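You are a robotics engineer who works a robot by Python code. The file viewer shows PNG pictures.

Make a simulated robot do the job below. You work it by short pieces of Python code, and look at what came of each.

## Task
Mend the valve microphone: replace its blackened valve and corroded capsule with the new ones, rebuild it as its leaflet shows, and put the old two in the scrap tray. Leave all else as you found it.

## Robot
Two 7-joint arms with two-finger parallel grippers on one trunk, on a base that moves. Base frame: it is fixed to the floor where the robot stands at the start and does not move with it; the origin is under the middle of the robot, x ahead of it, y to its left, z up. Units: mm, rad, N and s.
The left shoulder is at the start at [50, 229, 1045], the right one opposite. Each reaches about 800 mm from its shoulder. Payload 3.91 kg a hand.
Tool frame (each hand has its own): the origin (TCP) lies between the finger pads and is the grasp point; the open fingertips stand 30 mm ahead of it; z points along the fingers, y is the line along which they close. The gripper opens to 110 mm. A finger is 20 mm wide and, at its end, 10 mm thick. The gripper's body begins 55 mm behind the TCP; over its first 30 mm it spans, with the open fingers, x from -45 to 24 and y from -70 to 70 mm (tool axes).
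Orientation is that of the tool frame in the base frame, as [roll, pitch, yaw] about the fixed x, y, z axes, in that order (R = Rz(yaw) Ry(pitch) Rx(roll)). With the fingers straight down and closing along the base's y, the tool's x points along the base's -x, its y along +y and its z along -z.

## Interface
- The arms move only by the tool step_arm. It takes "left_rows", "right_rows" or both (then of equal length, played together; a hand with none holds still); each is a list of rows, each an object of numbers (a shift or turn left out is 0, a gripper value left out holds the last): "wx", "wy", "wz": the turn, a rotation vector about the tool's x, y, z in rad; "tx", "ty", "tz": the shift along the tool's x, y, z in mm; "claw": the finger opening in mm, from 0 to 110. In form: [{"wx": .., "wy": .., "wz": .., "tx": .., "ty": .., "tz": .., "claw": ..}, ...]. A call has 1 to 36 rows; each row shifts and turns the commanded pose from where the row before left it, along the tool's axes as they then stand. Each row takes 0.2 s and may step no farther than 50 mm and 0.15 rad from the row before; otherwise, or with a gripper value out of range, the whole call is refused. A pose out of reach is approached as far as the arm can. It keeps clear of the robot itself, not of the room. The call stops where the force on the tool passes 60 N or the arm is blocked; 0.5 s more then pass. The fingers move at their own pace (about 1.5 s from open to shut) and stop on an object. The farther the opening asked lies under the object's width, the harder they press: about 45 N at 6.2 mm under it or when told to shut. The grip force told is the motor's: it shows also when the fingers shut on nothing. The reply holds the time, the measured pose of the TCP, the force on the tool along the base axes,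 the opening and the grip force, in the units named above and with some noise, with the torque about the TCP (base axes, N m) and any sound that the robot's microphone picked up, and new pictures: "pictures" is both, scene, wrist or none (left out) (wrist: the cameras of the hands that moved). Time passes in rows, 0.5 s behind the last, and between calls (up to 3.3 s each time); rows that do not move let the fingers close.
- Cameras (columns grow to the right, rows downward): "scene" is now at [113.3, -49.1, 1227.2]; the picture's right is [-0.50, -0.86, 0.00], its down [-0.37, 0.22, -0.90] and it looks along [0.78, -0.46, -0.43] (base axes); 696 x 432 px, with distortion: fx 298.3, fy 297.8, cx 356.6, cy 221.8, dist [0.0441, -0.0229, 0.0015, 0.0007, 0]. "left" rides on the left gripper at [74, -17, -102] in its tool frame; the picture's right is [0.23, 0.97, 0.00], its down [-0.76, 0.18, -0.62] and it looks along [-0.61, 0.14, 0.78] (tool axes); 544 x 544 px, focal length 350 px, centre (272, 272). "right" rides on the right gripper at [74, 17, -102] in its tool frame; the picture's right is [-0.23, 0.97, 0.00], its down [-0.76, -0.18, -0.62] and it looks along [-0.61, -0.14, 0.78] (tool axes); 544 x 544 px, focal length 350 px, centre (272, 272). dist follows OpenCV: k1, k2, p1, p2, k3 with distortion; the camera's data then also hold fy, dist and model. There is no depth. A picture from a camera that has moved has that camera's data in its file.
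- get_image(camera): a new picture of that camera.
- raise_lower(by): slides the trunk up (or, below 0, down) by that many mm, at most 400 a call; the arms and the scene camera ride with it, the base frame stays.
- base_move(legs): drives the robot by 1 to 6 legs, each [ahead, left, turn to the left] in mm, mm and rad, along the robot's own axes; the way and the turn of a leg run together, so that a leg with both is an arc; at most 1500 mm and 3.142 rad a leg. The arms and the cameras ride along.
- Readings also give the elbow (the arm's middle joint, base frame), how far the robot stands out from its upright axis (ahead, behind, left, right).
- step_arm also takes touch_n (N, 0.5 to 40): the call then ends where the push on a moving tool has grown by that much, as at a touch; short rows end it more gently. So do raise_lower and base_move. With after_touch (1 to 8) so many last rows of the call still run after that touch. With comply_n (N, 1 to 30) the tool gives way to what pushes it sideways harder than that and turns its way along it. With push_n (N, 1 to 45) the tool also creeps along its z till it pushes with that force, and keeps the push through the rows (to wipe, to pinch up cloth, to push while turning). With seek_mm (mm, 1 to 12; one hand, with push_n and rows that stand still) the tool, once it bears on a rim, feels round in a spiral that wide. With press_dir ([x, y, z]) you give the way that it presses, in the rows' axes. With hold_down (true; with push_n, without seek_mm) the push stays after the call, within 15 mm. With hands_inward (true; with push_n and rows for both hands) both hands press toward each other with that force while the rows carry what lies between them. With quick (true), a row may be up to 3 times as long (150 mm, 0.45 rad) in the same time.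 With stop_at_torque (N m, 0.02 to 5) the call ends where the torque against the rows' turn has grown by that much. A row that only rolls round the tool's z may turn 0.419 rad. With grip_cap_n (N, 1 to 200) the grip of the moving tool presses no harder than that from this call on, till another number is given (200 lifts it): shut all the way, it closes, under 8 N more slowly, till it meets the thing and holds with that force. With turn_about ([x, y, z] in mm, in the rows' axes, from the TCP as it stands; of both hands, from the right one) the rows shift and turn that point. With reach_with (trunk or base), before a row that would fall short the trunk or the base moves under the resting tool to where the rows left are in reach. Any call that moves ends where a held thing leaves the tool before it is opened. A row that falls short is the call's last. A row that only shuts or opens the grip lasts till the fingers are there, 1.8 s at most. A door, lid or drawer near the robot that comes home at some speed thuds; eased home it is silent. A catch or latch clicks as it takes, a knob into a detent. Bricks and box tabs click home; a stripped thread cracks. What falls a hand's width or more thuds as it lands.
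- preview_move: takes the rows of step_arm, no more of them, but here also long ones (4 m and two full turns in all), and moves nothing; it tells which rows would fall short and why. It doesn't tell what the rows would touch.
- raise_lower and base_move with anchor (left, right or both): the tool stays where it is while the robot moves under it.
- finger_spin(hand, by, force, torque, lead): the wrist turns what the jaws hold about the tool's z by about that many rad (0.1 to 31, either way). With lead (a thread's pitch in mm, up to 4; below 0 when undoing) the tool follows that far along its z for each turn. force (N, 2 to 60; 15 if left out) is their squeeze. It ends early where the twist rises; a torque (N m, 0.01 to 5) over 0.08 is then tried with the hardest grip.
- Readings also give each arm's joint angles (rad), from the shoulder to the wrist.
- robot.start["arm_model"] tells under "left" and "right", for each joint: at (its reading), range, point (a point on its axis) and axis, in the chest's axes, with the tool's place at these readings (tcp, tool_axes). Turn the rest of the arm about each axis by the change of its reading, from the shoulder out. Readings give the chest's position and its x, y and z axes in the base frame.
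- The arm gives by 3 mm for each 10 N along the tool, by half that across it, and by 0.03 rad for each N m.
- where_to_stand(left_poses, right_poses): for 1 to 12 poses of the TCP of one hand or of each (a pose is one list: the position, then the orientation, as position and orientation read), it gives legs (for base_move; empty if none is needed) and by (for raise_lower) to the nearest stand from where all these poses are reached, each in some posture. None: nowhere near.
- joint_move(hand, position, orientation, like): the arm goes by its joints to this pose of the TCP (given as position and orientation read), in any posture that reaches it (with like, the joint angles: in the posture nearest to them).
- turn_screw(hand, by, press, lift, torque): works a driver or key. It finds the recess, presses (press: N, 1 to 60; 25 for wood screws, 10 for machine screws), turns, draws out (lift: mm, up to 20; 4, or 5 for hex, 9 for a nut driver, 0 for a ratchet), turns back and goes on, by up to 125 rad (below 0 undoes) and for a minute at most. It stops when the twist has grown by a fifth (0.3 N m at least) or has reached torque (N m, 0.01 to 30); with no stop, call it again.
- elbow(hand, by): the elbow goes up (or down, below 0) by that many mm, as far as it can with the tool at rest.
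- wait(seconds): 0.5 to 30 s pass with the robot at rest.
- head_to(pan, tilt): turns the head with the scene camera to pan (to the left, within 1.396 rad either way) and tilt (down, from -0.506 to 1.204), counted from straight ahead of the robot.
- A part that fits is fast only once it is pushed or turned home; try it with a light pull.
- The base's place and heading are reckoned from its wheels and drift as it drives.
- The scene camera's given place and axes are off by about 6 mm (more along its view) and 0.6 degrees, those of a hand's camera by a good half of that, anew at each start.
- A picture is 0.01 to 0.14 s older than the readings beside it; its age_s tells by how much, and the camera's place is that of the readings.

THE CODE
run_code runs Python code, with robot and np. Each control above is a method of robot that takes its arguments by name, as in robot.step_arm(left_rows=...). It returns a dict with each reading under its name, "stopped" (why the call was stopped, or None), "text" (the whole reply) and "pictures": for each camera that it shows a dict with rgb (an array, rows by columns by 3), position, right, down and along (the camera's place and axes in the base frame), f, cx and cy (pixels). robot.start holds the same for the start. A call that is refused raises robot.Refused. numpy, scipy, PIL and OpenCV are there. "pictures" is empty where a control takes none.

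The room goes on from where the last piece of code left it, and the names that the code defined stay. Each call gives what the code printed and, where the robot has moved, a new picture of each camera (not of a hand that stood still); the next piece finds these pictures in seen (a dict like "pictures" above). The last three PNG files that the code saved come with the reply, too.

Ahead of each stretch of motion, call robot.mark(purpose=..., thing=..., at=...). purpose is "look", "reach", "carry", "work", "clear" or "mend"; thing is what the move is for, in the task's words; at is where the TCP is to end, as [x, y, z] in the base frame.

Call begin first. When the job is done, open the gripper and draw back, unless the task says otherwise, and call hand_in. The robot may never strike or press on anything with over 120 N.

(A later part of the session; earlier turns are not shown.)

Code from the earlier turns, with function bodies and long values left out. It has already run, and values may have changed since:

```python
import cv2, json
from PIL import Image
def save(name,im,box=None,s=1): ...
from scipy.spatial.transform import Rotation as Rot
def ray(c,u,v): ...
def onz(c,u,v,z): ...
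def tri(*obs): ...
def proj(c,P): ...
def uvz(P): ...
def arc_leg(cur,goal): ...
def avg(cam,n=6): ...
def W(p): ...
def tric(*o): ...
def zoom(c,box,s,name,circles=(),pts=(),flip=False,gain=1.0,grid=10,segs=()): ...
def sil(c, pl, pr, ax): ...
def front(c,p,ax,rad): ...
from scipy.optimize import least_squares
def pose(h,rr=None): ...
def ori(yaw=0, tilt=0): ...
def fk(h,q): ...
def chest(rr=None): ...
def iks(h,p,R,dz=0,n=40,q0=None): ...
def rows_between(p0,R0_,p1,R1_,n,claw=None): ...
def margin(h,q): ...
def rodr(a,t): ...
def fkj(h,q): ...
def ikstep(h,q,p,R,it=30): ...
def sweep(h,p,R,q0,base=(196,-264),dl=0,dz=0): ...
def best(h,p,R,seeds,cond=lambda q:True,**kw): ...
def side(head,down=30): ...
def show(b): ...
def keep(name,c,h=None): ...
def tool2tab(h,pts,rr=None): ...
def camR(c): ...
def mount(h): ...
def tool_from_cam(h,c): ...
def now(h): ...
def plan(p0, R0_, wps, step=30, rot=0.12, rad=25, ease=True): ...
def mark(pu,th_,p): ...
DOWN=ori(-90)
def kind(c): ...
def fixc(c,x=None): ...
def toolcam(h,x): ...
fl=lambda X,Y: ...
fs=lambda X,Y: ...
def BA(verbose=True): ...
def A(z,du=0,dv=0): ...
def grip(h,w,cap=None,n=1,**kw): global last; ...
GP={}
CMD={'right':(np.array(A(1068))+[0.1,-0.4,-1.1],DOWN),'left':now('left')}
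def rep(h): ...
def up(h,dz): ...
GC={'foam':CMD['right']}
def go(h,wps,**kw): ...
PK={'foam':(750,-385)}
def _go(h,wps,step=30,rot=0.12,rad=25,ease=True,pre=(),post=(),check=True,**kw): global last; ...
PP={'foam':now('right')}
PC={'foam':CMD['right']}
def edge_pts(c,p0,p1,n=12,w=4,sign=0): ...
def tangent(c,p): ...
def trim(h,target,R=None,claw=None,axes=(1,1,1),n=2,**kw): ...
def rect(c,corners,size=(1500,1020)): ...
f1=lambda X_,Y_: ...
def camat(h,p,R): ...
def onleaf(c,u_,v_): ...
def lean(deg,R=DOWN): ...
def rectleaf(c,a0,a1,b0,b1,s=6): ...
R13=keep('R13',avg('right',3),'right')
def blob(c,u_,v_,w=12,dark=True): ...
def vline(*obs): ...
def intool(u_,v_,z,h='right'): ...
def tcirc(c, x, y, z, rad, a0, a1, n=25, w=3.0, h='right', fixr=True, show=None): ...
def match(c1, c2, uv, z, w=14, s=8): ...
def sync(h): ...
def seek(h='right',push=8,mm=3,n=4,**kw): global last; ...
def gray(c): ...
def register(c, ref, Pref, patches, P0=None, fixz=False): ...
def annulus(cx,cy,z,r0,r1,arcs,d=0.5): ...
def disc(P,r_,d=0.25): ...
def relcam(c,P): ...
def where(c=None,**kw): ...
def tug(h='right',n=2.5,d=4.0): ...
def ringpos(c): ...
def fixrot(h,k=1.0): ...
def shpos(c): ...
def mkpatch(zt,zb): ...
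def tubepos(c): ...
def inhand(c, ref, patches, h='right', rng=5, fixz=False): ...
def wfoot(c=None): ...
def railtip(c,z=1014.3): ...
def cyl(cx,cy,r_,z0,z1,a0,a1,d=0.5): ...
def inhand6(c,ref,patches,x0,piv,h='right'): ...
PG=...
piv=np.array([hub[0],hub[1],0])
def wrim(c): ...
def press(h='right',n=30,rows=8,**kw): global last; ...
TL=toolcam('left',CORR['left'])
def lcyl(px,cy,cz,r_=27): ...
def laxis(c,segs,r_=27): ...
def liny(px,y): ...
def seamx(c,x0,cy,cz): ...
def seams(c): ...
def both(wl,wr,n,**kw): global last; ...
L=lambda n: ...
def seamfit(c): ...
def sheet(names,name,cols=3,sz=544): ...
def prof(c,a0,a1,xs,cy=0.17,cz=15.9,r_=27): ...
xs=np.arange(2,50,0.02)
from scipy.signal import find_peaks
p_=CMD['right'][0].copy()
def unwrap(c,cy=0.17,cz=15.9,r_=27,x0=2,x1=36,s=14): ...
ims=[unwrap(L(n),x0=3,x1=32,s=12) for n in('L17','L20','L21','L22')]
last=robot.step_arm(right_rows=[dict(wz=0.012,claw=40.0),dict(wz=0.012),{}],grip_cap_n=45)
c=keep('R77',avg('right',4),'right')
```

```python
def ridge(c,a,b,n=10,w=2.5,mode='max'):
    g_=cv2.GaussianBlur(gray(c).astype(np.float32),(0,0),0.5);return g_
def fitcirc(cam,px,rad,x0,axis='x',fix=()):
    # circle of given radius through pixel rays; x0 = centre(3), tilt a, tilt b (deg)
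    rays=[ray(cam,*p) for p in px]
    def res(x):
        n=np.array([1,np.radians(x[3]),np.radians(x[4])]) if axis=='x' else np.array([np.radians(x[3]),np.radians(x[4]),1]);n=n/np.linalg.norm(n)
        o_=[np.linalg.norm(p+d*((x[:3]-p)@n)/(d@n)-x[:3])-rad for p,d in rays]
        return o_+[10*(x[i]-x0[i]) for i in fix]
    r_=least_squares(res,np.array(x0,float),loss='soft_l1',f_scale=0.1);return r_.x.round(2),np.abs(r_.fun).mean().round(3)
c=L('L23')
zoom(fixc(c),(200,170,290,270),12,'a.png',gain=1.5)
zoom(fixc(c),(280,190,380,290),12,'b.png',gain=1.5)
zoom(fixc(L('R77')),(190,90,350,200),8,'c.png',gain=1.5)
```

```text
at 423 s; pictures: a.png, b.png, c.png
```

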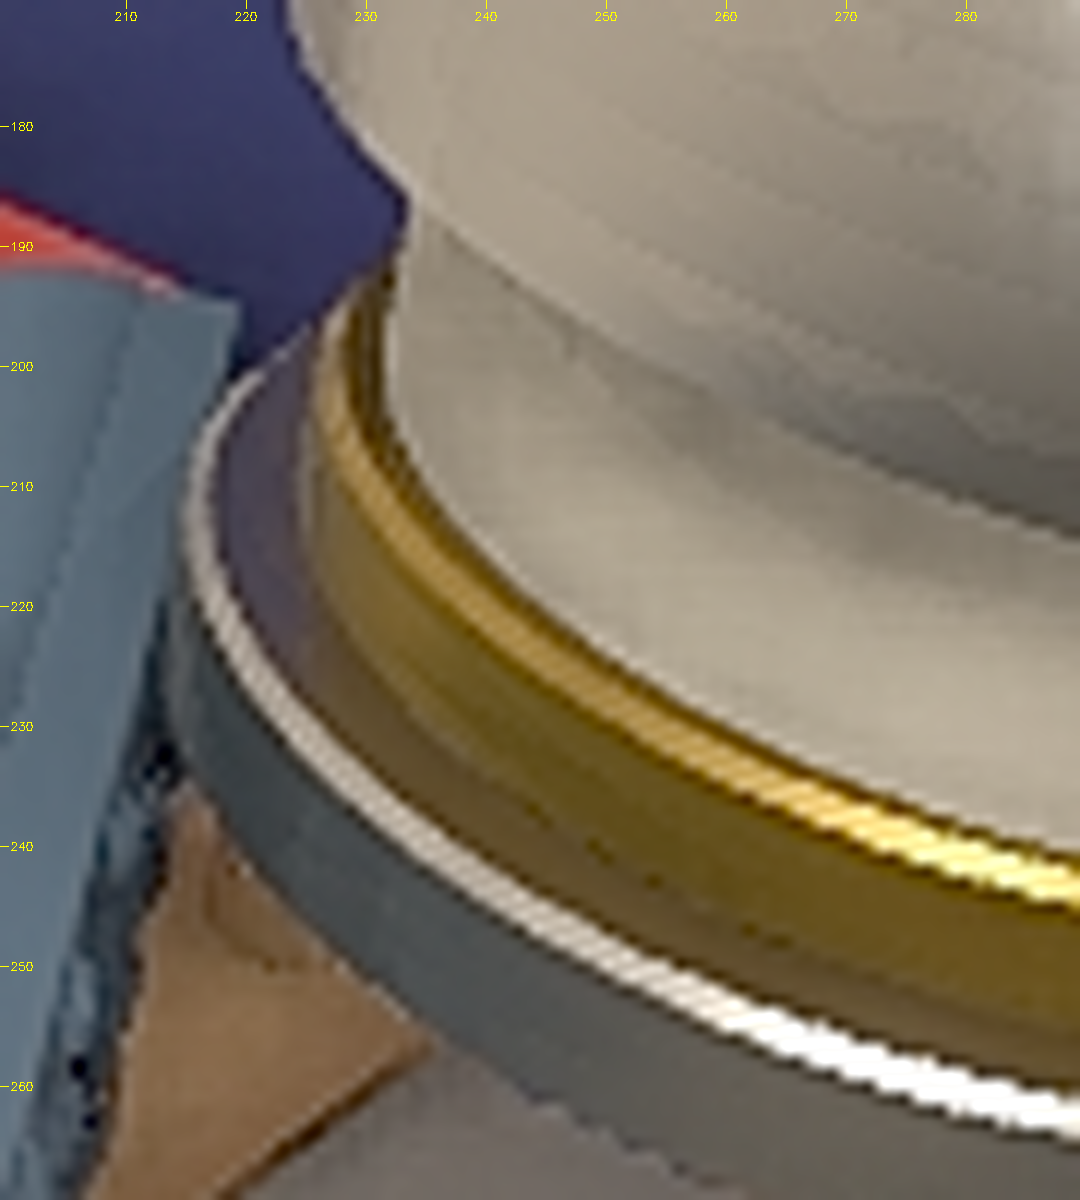

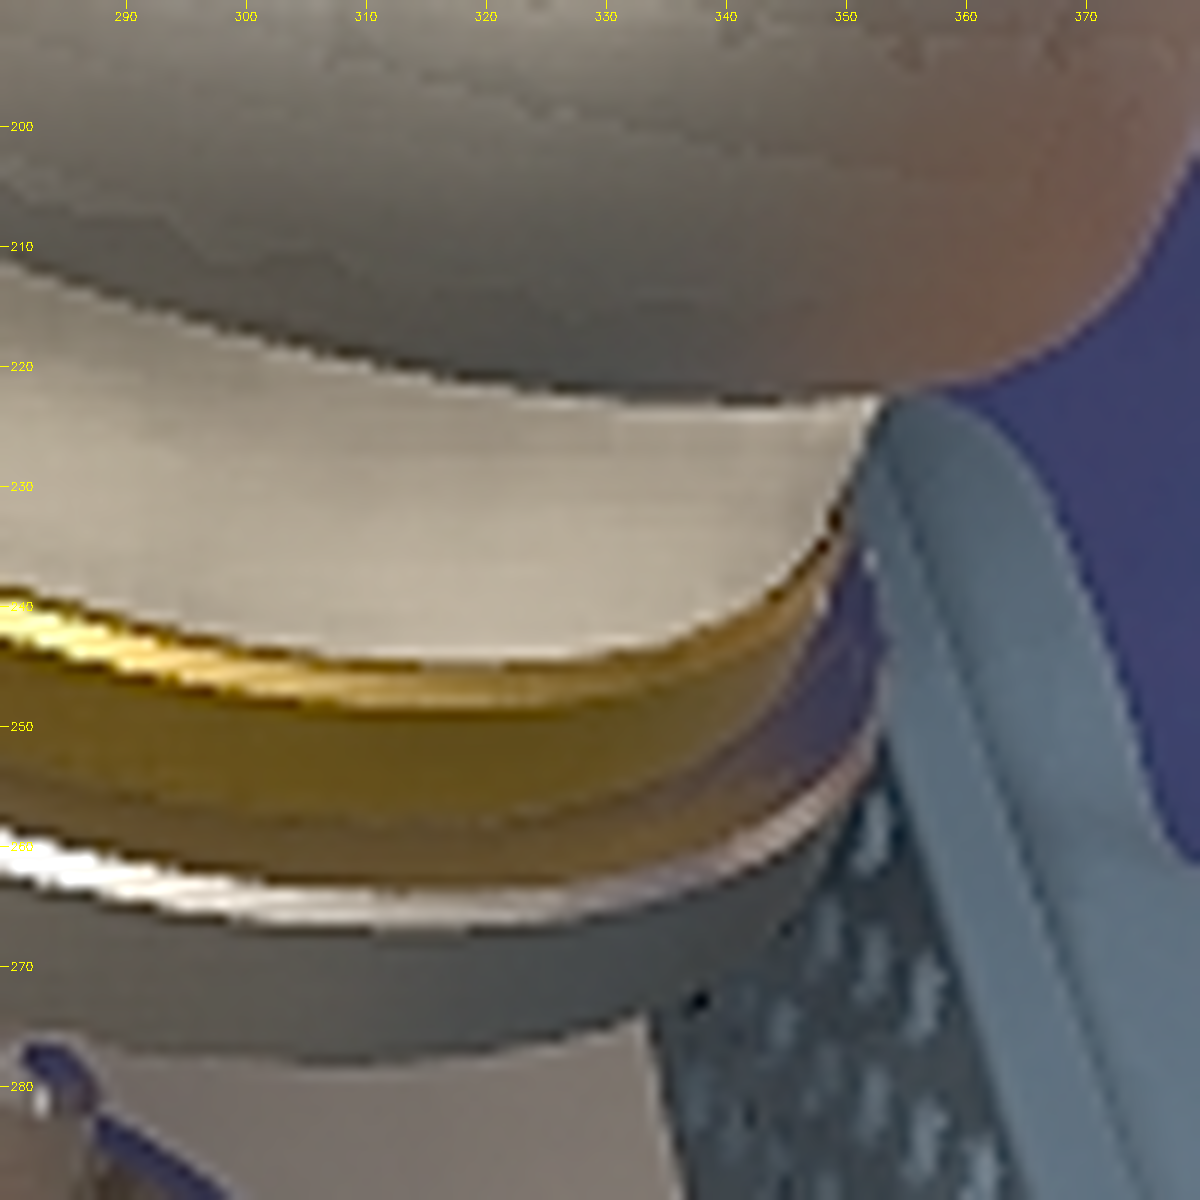

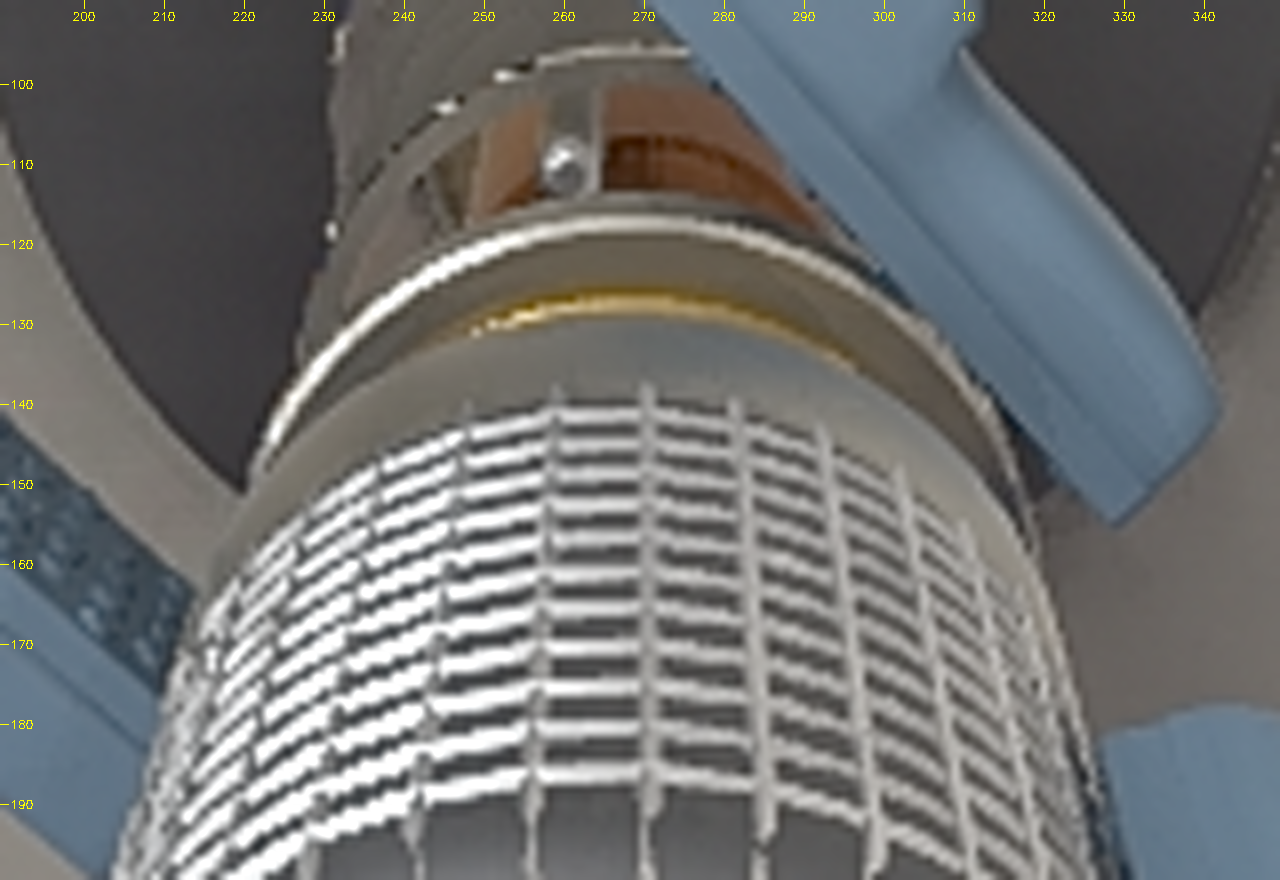

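```python
za=lambda x,y,b=(200,170),s=12:(b[0]+x/s-0.5,b[1]+y/s-0.5)
zb_=lambda x,y:za(x,y,(280,190))
ch=[za(*p) for p in[(245,385),(205,450),(198,520),(220,610),(270,700),(350,790),(460,875),(600,955),(760,1025),(940,1088)]]+[zb_(*p) for p in[(100,872),(260,903),(420,910),(560,903),(700,872),(800,820),(865,760)]]
dk,e=fitcirc(TL,ch,26.6,[12,0,16,0,0]);print('deck',dk,e)
gd=[za(*p) for p in[(345,315),(328,380),(355,470),(430,570),(560,675),(740,765),(940,843)]]+[zb_(*p) for p in[(100,645),(280,682),(460,692),(620,680),(740,640),(815,585)]]
for r_ in (23,23.5,24): print(r_,fitcirc(TL,gd,r_,[16,0,16,dk[3],dk[4]],fix=(3,4)))
sb=[za(*p) for p in[(385,350),(400,440),(470,540),(600,645),(760,730),(950,805)]]+[zb_(*p) for p in[(100,615),(280,652),(460,662),(600,652),(720,615),(800,560)]]
for r_ in (21.5,22,22.5): print(r_,fitcirc(TL,sb,r_,[16,0,16,dk[3],dk[4]],fix=(3,4)))
gb=[za(*p) for p in[(292,20),(330,110),(410,195),(560,305),(800,425),(1050,525)]]+[zb_(*p) for p in[(150,315),(400,375),(700,403),(950,385),(1080,330),(1140,270)]]
print('grille bottom',fitcirc(TL,gb,27,[30,0,16,0,0]),fitcirc(TL,gb,27,[30,0,16,dk[3],dk[4]],fix=(3,4)))
pL,RL=now('left');print('deck axis table',RL@np.array([1,np.radians(dk[3]),np.radians(dk[4])]),pL+RL@dk[:3])
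for z_ in (19,20,21,22):
    x=inhand6(L('R77'),R13,PG,[0,0,z_],piv)
```

```text
deck [11.9   0.15 14.22  0.39  2.49] 0.065
23 (array([17.82, -0.08, 12.53,  0.39,  2.49]), np.float64(0.106))
23.5 (array([16.54,  0.34, 14.99,  0.39,  2.49]), np.float64(0.108))
24 (array([15.26,  0.75, 17.44,  0.39,  2.49]), np.float64(0.11))
21.5 (array([19.34,  0.04, 10.36,  0.39,  2.49]), np.float64(0.169))
22 (array([18.  ,  0.49, 12.94,  0.39,  2.49]), np.float64(0.173))
22.5 (array([16.66,  0.93, 15.52,  0.39,  2.49]), np.float64(0.177))
grille bottom (array([28.88,  0.81, 13.86,  0.86,  2.03]), np.float64(0.153)) (array([28.42,  1.11, 14.35,  0.39,  2.49]), np.float64(0.15))
deck axis table [ 0.003 -0.022  1.001] [ 631.486 -503.957 1055.643]
   in hand xyz,yaw,tilt [ 0.87 -0.02 18.98 -2.4   1.46] [0.97 0.92 0.65 0.87]
   in hand xyz,yaw,tilt [ 0.88 -0.01 18.96 -2.4   1.46] [0.97 0.92 0.65 0.87]
   in hand xyz,yaw,tilt [ 0.87 -0.03 19.01 -2.37  1.48] [0.97 0.92 0.65 0.87]
   in hand xyz,yaw,tilt [ 0.87 -0.01 18.99 -2.4   1.46] [0.97 0.92 0.65 0.87]
at 423 s; pictures: none, as the robot has not moved
```

```python
p0_,R0_=CMD['right'];axd=np.array([0.003,-0.022,1.0])
RG=DOWN@Rot.from_rotvec([0,np.radians(-1.4),0]).as_matrix()
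PK['grille']=(690,-722)
mark('carry','grille',(690,-722,906.5))
go('right',[(p0_+[1.0,-0.3,0]+axd*12,),(p0_+[1.0,-0.3,0]+axd*62,)],step=8,rad=5)
c=keep('L24',avg('left',6),'left');c=keep('R78',avg('right',4),'right')
```

```text
right t 425.4 p [ 632.8 -506.6 1191.6] rd [ 631.9 -506.  1190.6] F [-0.5 -0.8 -0.7] T [0.01 0.02 0.02] w 52.8 g 44.2 elb [ 404. -663. 1263.] chz 1044.2 stop None
   err [ 0.3 -2.   2.2] [ 0.02 -0.29 -0.03]
at 425 s; pictures: scene, right
```

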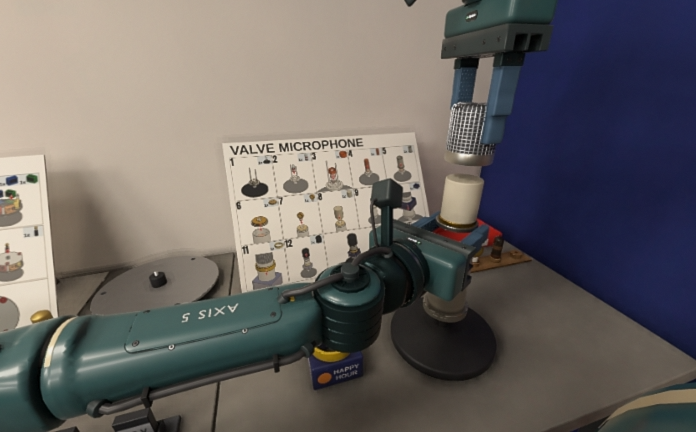

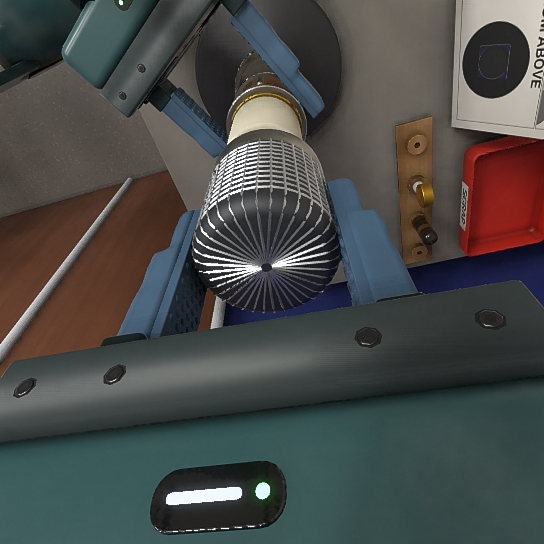

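```python
go('right',[((660,-600,1185),RG),((690,-722,1040),RG),((690,-722,918),RG)],step=40,rad=60)
print(last['right_joint angles'])
c=keep('R79',avg('right',3),'right')
go('right',[((690,-722,898),)],step=1.6,ease=False,touch_n=2,check=False)
PP['grille']=now('right');PC['grille']=CMD['right']
c=keep('R80',avg('right',3),'right')
cl=L('L24');zoom(fixc(cl),(160,0,440,300),4,'a.png',gain=1.3)
```

```text
right t 428.1 p [ 690.5 -720.6  917.8] rd [ 691.6 -722.   918.8] F [-0.5 -0.5 -1.1] T [ 0.03 -0.03  0.01] w 52.8 g 43.8 elb [ 393. -748. 1124.] chz 1044.4 stop None
   err [ 0.5  1.4 -0.2] [ 0.06 -0.13  0.2 ]
[-0.002, 1.84, -0.091, 1.515, -1.321, 1.497, -1.405]
right t 431.0 p [ 690.  -723.   905.2] rd [ 690.2 -722.4  905.7] F [-0.1  0.8  0.3] T [-0.03 -0.02  0.02] w 52.8 g 43.7 elb [ 393. -749. 1119.] chz 1044.4 stop stopped in row 12 (right hand): the force on the tool changed by as much as was asked; the commanded pose now lies on the row's line, as far along as the tool got
   > stopped in row 12 (right hand): the force on the tool changed by as much as was asked; the commanded pose now lies on the row's line, as far along as the tool got
at 431 s; pictures: scene, right, a.png
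```

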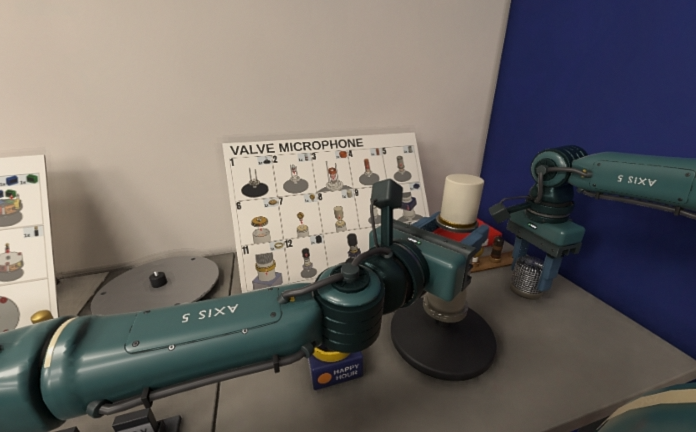

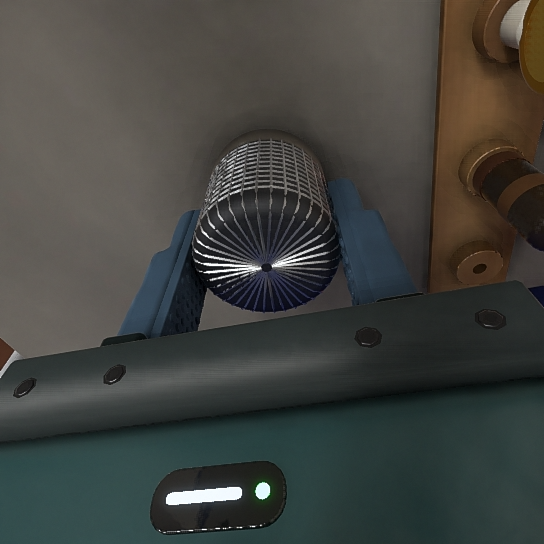

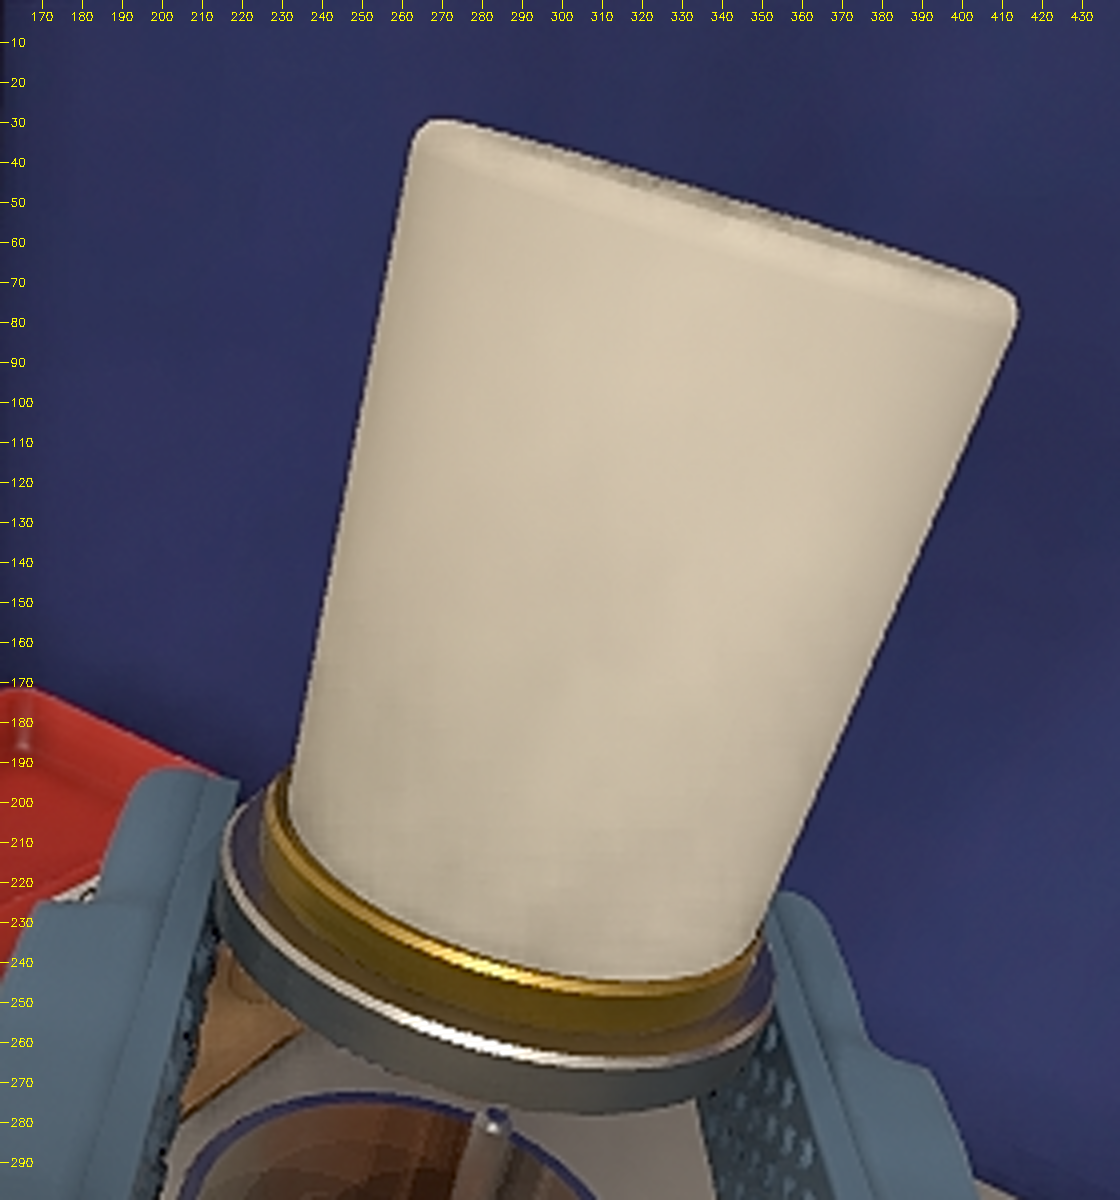

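```python
mark('clear','grille',(690,-722,965))
grip('right',66)
p_=CMD['right'][0]
mark('reach','inner screen',(631,-503.5,1110))
go('right',[(p_+[0,0,70],RG,66),((672,-660,1140),DOWN,62),((631,-520,1185),DOWN,62),((631,-503.5,1150),DOWN,62)],step=40,rad=35)
c=keep('R81',avg('right',4),'right')
zoom(fixc(c),(170,60,370,260),5,'a.png',gain=1.2,circles=[(631,-503.5,1115,22),(631.3,-502.6,1055.6,26.6)])
```

```text
right t 431.5 p [ 690.  -723.   905.1] rd [ 690.3 -722.5  905.6] F [ 0.9 -1.4 -0.4] T [-0.02  0.01 -0.02] w 66.0 g 0.0 elb [ 393. -749. 1119.] chz 1044.4 stop None
right t 434.5 p [ 628.1 -505.3 1150.9] rd [ 626.4 -505.1 1149.6] F [ 0.8 -0.3  0.2] T [-0.01  0.02  0.04] w 61.9 g 0.1 elb [ 373. -651. 1280.] chz 1044.2 stop None
   err [-2.9 -1.8  0.9] [ 0.16 -0.31  0.17]
at 435 s; pictures: scene, right, a.png
```

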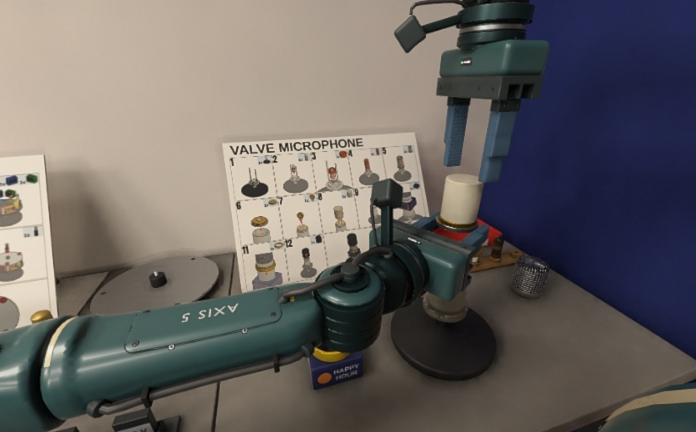

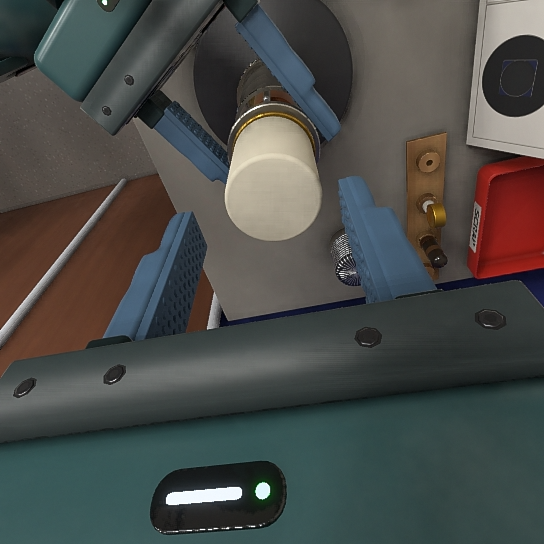

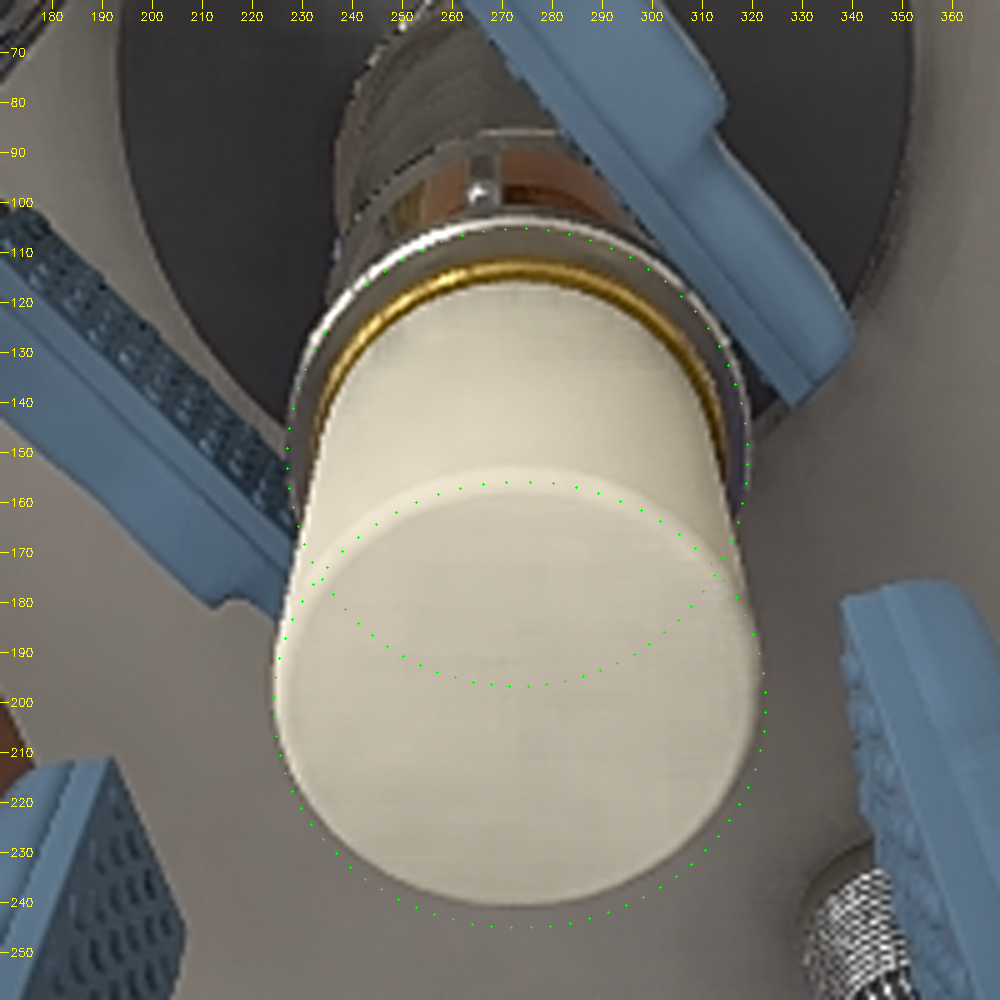

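```python
c=L('R81');print(tcirc(c,2.5,2.6,37.5,21.8,100,260,fixr=False),tcirc(c,3,3,95.3,27,-80,30,w=1.5))
go('right',[((632.8,-502,1110),DOWN,58)],step=12)
c=keep('R82',avg('right',4),'right')
print(tcirc(c,0,0,-3,21.8,-100,-260,fixr=True),tcirc(c,1,0,54.5,27,-80,30,w=1.5))
zoom(fixc(c),(170,100,370,340),4,'a.png',gain=1.2,circles=[(631,-502.7,1113.5,21.8),(631.3,-502.6,1055.6,26.6)])
```

```text
[ 3.05  2.4  21.69  0.04] [ 3.26  2.91 27.    0.05]
right t 435.9 p [ 631.2 -505.9 1109.5] rd [ 631.1 -505.2 1110.1] F [ 0.4 -0.1  0.4] T [-0.02 -0.01 -0.02] w 57.9 g 0.0 elb [ 378. -667. 1265.] chz 1044.2 stop None
   err [-1.6 -3.9 -0.5] [ 0.07 -0.31  0.1 ]
[ 3.45 -1.09 21.8   0.09] [ 2.37 -0.63 27.    0.04]
at 436 s; pictures: scene, right, a.png
```

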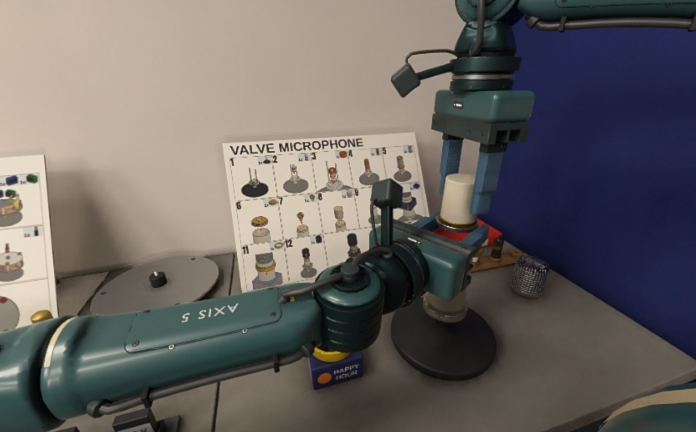

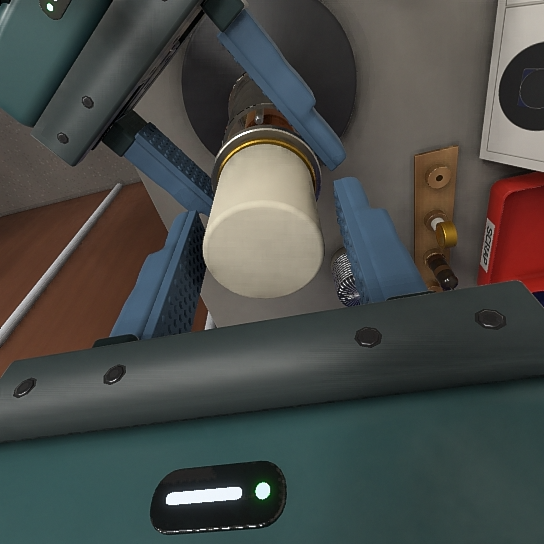

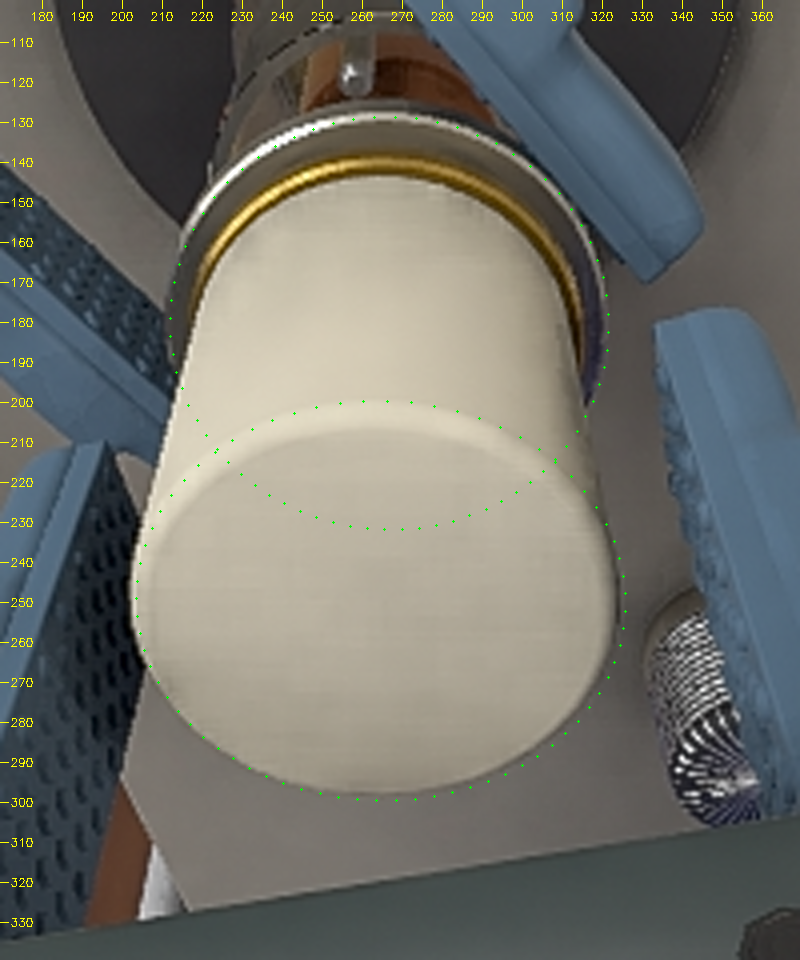

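```python
mark('reach','inner screen',(631,-503,1110))
go('right',[(CMD['right'][0]+[-0.6,1.8,0],None,50)],step=1.2,ease=False,check=False)
grip('right',34,cap=10,n=2)
c=keep('R83',avg('right',4),'right');GP['screen']=now('right');GC['screen']=CMD['right']
print(tcirc(c,1,0,-3,21.8,-100,-260,fixr=True),tcirc(c,1,0,54.5,27,-80,30,w=1.5))
mark('carry','inner screen',(700,-628,899))
go('right',[(up('right',8),)],step=2,ease=False,touch_n=4,check=False)
if not last['stopped']:
    go('right',[(up('right',56)+[0,-0.8,0],)],step=10)
c=keep('L25',avg('left',6),'left');zoom(fixc(c),(160,0,440,300),4,'a.png',gain=1.3)
c=keep('R84',avg('right',4),'right');zoom(fixc(c),(190,50,350,190),7,'b.png',gain=1.3)
```

```text
right t 437.0 p [ 630.9 -500.9 1109.2] rd [ 632.5 -502.5 1108.8] F [ 0.2  0.4 -0.2] T [ 0.01 -0.    0.03] w 49.9 g 0.1 elb [ 380. -665. 1268.] chz 1044.2 stop None
   err [-1.3 -0.7 -0.8] [ 0.07 -0.25  0.13]
right t 437.9 p [ 631.2 -502.6 1110.8] rd [ 631.2 -502.  1108.6] F [ 0.7 -0.3 -0.4] T [-0.05  0.01 -0.04] w 44.9 g 10.0 elb [ 380. -665. 1268.] chz 1044.2 stop None
[-1.1  -0.42 21.8   0.04] [ 0.11 -0.09 27.    0.2 ]
right t 439.1 p [ 632.2 -502.9 1117.7] rd [ 631.9 -502.9 1119. ] F [ 0.1  0.3 -0.9] T [-0.   -0.01  0.01] w 44.9 g 9.7 elb [ 379. -662. 1269.] chz 1044.2 stop None
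   err [-0.  -2.7 -0.3] [ 0.05 -0.32  0.09]
right t 441.0 p [ 632.1 -502.6 1174.7] rd [ 631.5 -503.6 1175.4] F [ 0.1 -0.2 -0.8] T [0. 0. 0.] w 44.9 g 9.8 elb [ 373. -644. 1283.] chz 1044.2 stop None
   err [-0.1 -1.6  0.7] [ 0.2  -0.23  0.14]
at 441 s; pictures: scene, right, a.png, b.png
```

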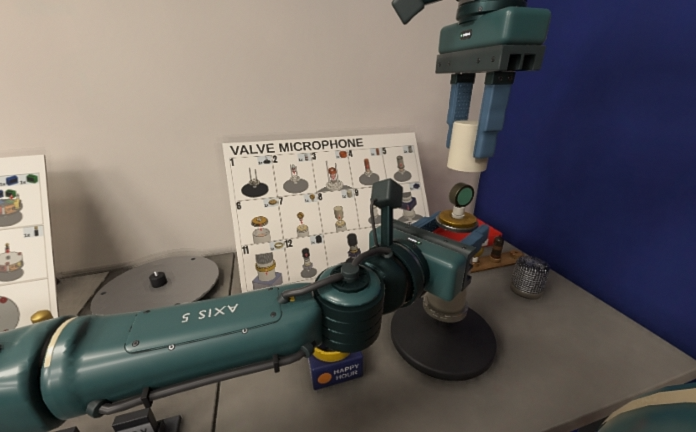

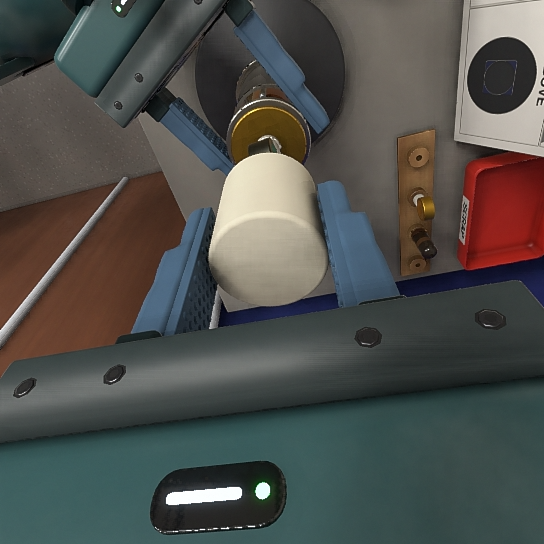

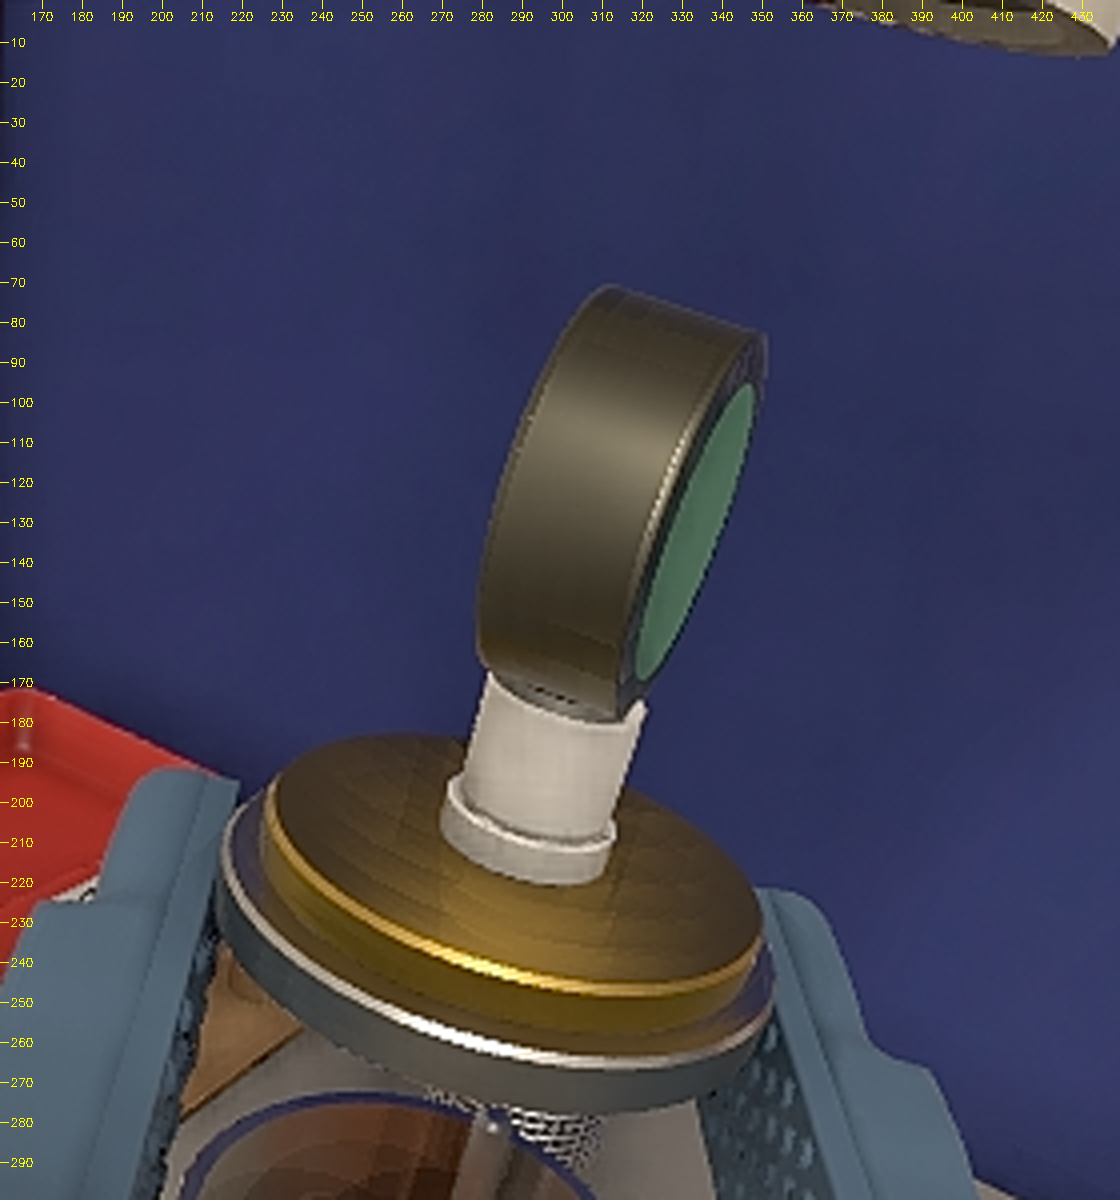

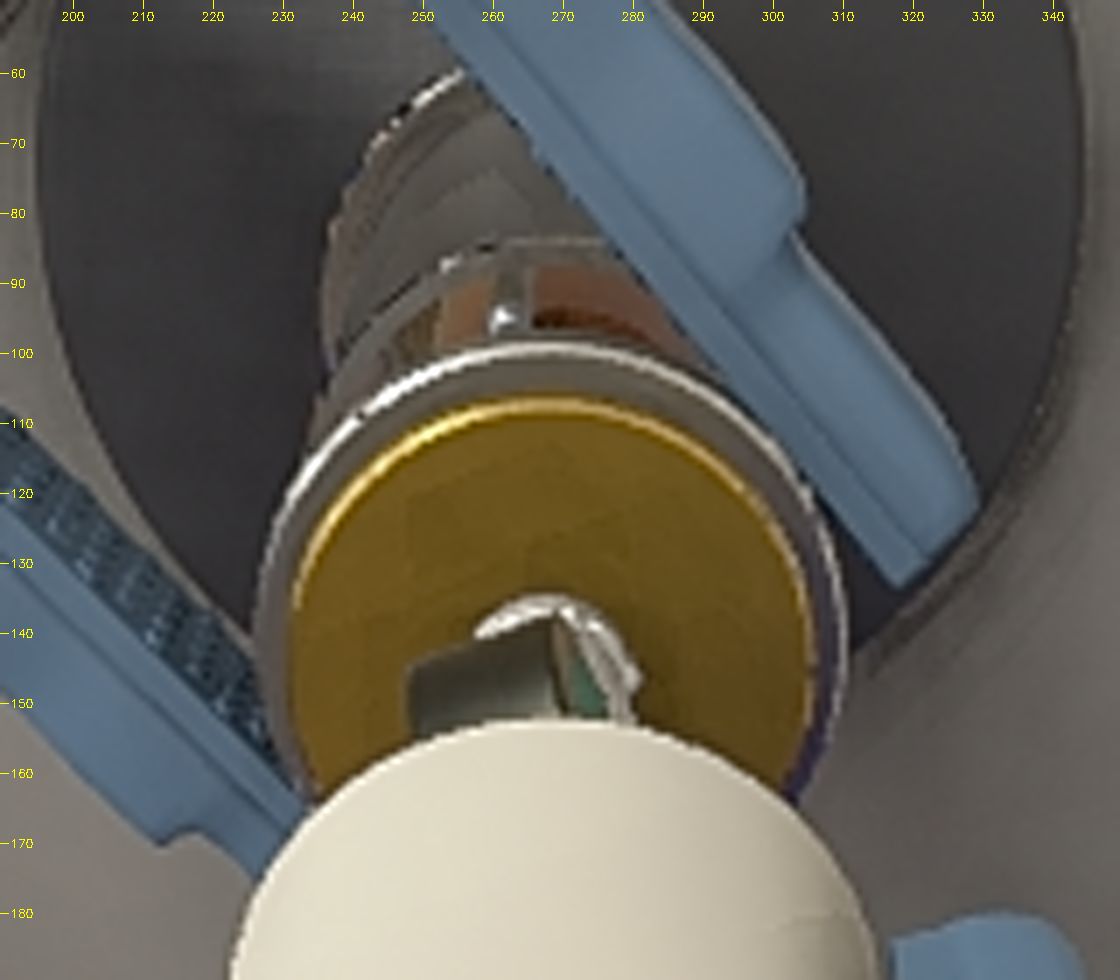

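```python
PK['screen']=(700,-628)
go('right',[((660,-570,1170),DOWN),((700,-628,1040),DOWN),((700,-628,909),DOWN)],step=40,rad=55)
c=keep('R85',avg('right',3),'right')
go('right',[((700,-628,890),)],step=1.6,ease=False,touch_n=1.5,check=False)
PP['screen']=now('right');PC['screen']=CMD['right']
c=keep('R86',avg('right',3),'right');print(tcirc(c,-1,0,-3,21.8,-100,-260,fixr=True))
cs=keep('S17',avg('scene',12));zoom(cs,(420,170,510,260),11,'a.png',gain=1.2)
```

```text
right t 443.8 p [ 699.4 -630.7  907.7] rd [ 699.4 -630.9  908.3] F [ 0.7  0.2 -0.2] T [-0.04 -0.05  0.  ] w 44.9 g 9.8 elb [ 420. -722. 1159.] chz 1044.2 stop None
   err [-0.6 -2.7 -1.3] [ 0.12 -0.3   0.22]
right t 446.0 p [ 699.4 -630.3  898.4] rd [ 699.7 -629.7  898.2] F [-0.2 -0.4 -0.1] T [-0.04 -0.02 -0.01] w 44.9 g 9.7 elb [ 422. -724. 1160.] chz 1044.2 stop stopped in row 9 (right hand): the force on the tool changed by as much as was asked; the commanded pose now lies on the row's line, as far along as the tool got
   > stopped in row 9 (right hand): the force on the tool changed by as much as was asked; the commanded pose now lies on the row's line, as far along as the tool got
[-1.3  -0.33 21.8   0.09]
at 446 s; pictures: scene, right, a.png
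```

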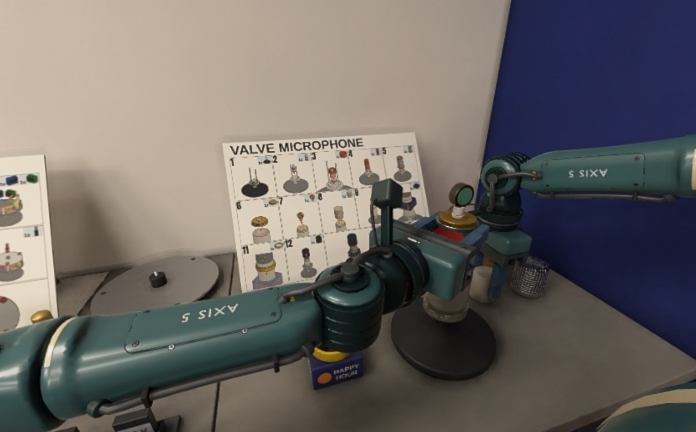

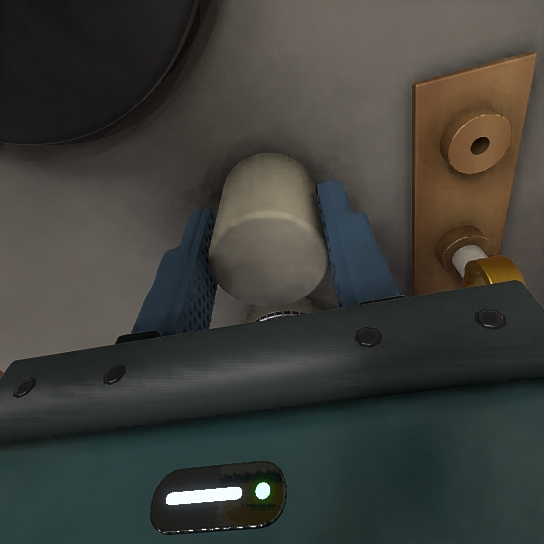

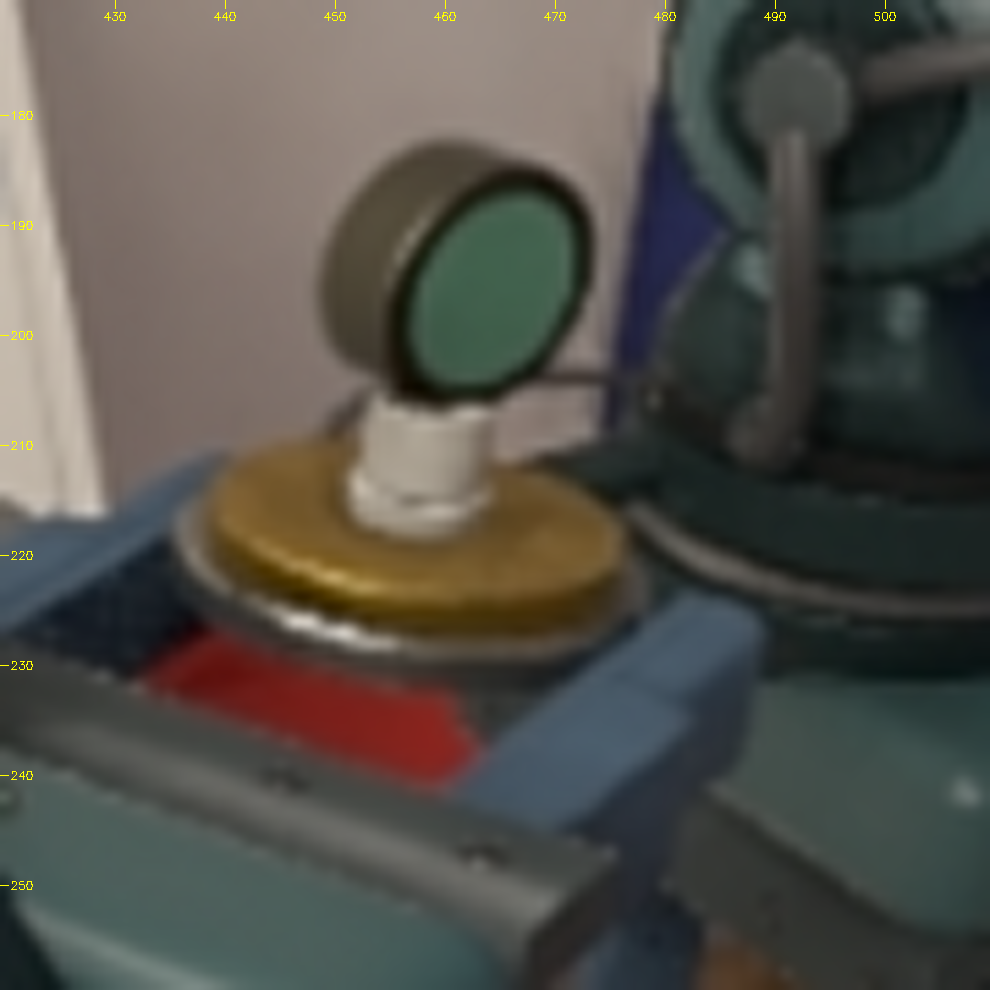

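```python
c=keep('L26',avg('left',8),'left')
im=c['rgb'].astype(float);gm=((im[...,1]-im[...,0])>15)&(im[...,1]>im[...,2]+8);gm[:85]=0;gm[180:]=0;gm[:,:312]=0;gm[:,356:]=0
big=cv2.resize(cv2.GaussianBlur((im[...,1]-0.5*im[...,0]-0.5*im[...,2]).astype(np.float32),(0,0),0.4)[85:180,312:356],None,fx=8,fy=8,interpolation=cv2.INTER_CUBIC)
cn=max(cv2.findContours((big>13).astype(np.uint8),cv2.RETR_EXTERNAL,cv2.CHAIN_APPROX_NONE)[0],key=len)[:,0,:]
gp=(cn[::20]+0.5)/8-0.5+[312,85]
nd=np.array([1,np.radians(0.39),np.radians(2.49)]);nd/=np.linalg.norm(nd);c0=np.array([11.9,0.15,14.22])
def capres(x):
    # x: height along deck axis, yaw in left frame, radius, face offset
    ey_=np.array([0,1.,0]);ey_-=nd*(ey_@nd);ey_/=np.linalg.norm(ey_);ez_=np.cross(nd,ey_)
    n=np.cos(np.radians(x[1]))*ey_+np.sin(np.radians(x[1]))*ez_;cc=c0+nd*x[0]+n*x[3]
    o_=[]
    for p in gp:
        q,d=ray(TL,*p);o_.append(np.linalg.norm(q+d*((cc-q)@n)/(d@n)-cc)-x[2])
    return np.array(o_),n,cc
def capres2(x):
    ey_=np.array([0,1.,0]);ey_-=nd*(ey_@nd);ey_/=np.linalg.norm(ey_);ez_=np.cross(nd,ey_)
    n=np.cos(np.radians(x[1]))*ey_+np.sin(np.radians(x[1]))*ez_;cc=c0+nd*x[0]+n*x[3];e2=np.cross(nd,n)
    a_=np.linspace(0,2*np.pi,720);Q=proj(TL,cc+x[2]*(np.cos(a_)[:,None]*nd+np.sin(a_)[:,None]*e2))
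    return np.array([np.linalg.norm(Q-p,axis=1).min() for p in gp]),n,cc
o_=least_squares(lambda x:capres2(x)[0],[34,-19,11,6],diff_step=1e-3);e_,n_,cc=capres2(o_.x);print(o_.x.round(2),e_.mean().round(2))
pL,RL=now('left');nt=RL@n_;print('normal az',np.degrees(np.arctan2(nt[1],nt[0])).round(1),'centre',(pL+RL@(c0+nd*o_.x[0])).round(1))
zoom(fixc(c),(255,150,345,235),12,'a.png',gain=1.3)
```

```text
[ 35.13 -22.02  11.14   6.44] 0.21
normal az -172.1 centre [ 631.5 -504.7 1090.8]
at 446 s; pictures: a.png
```

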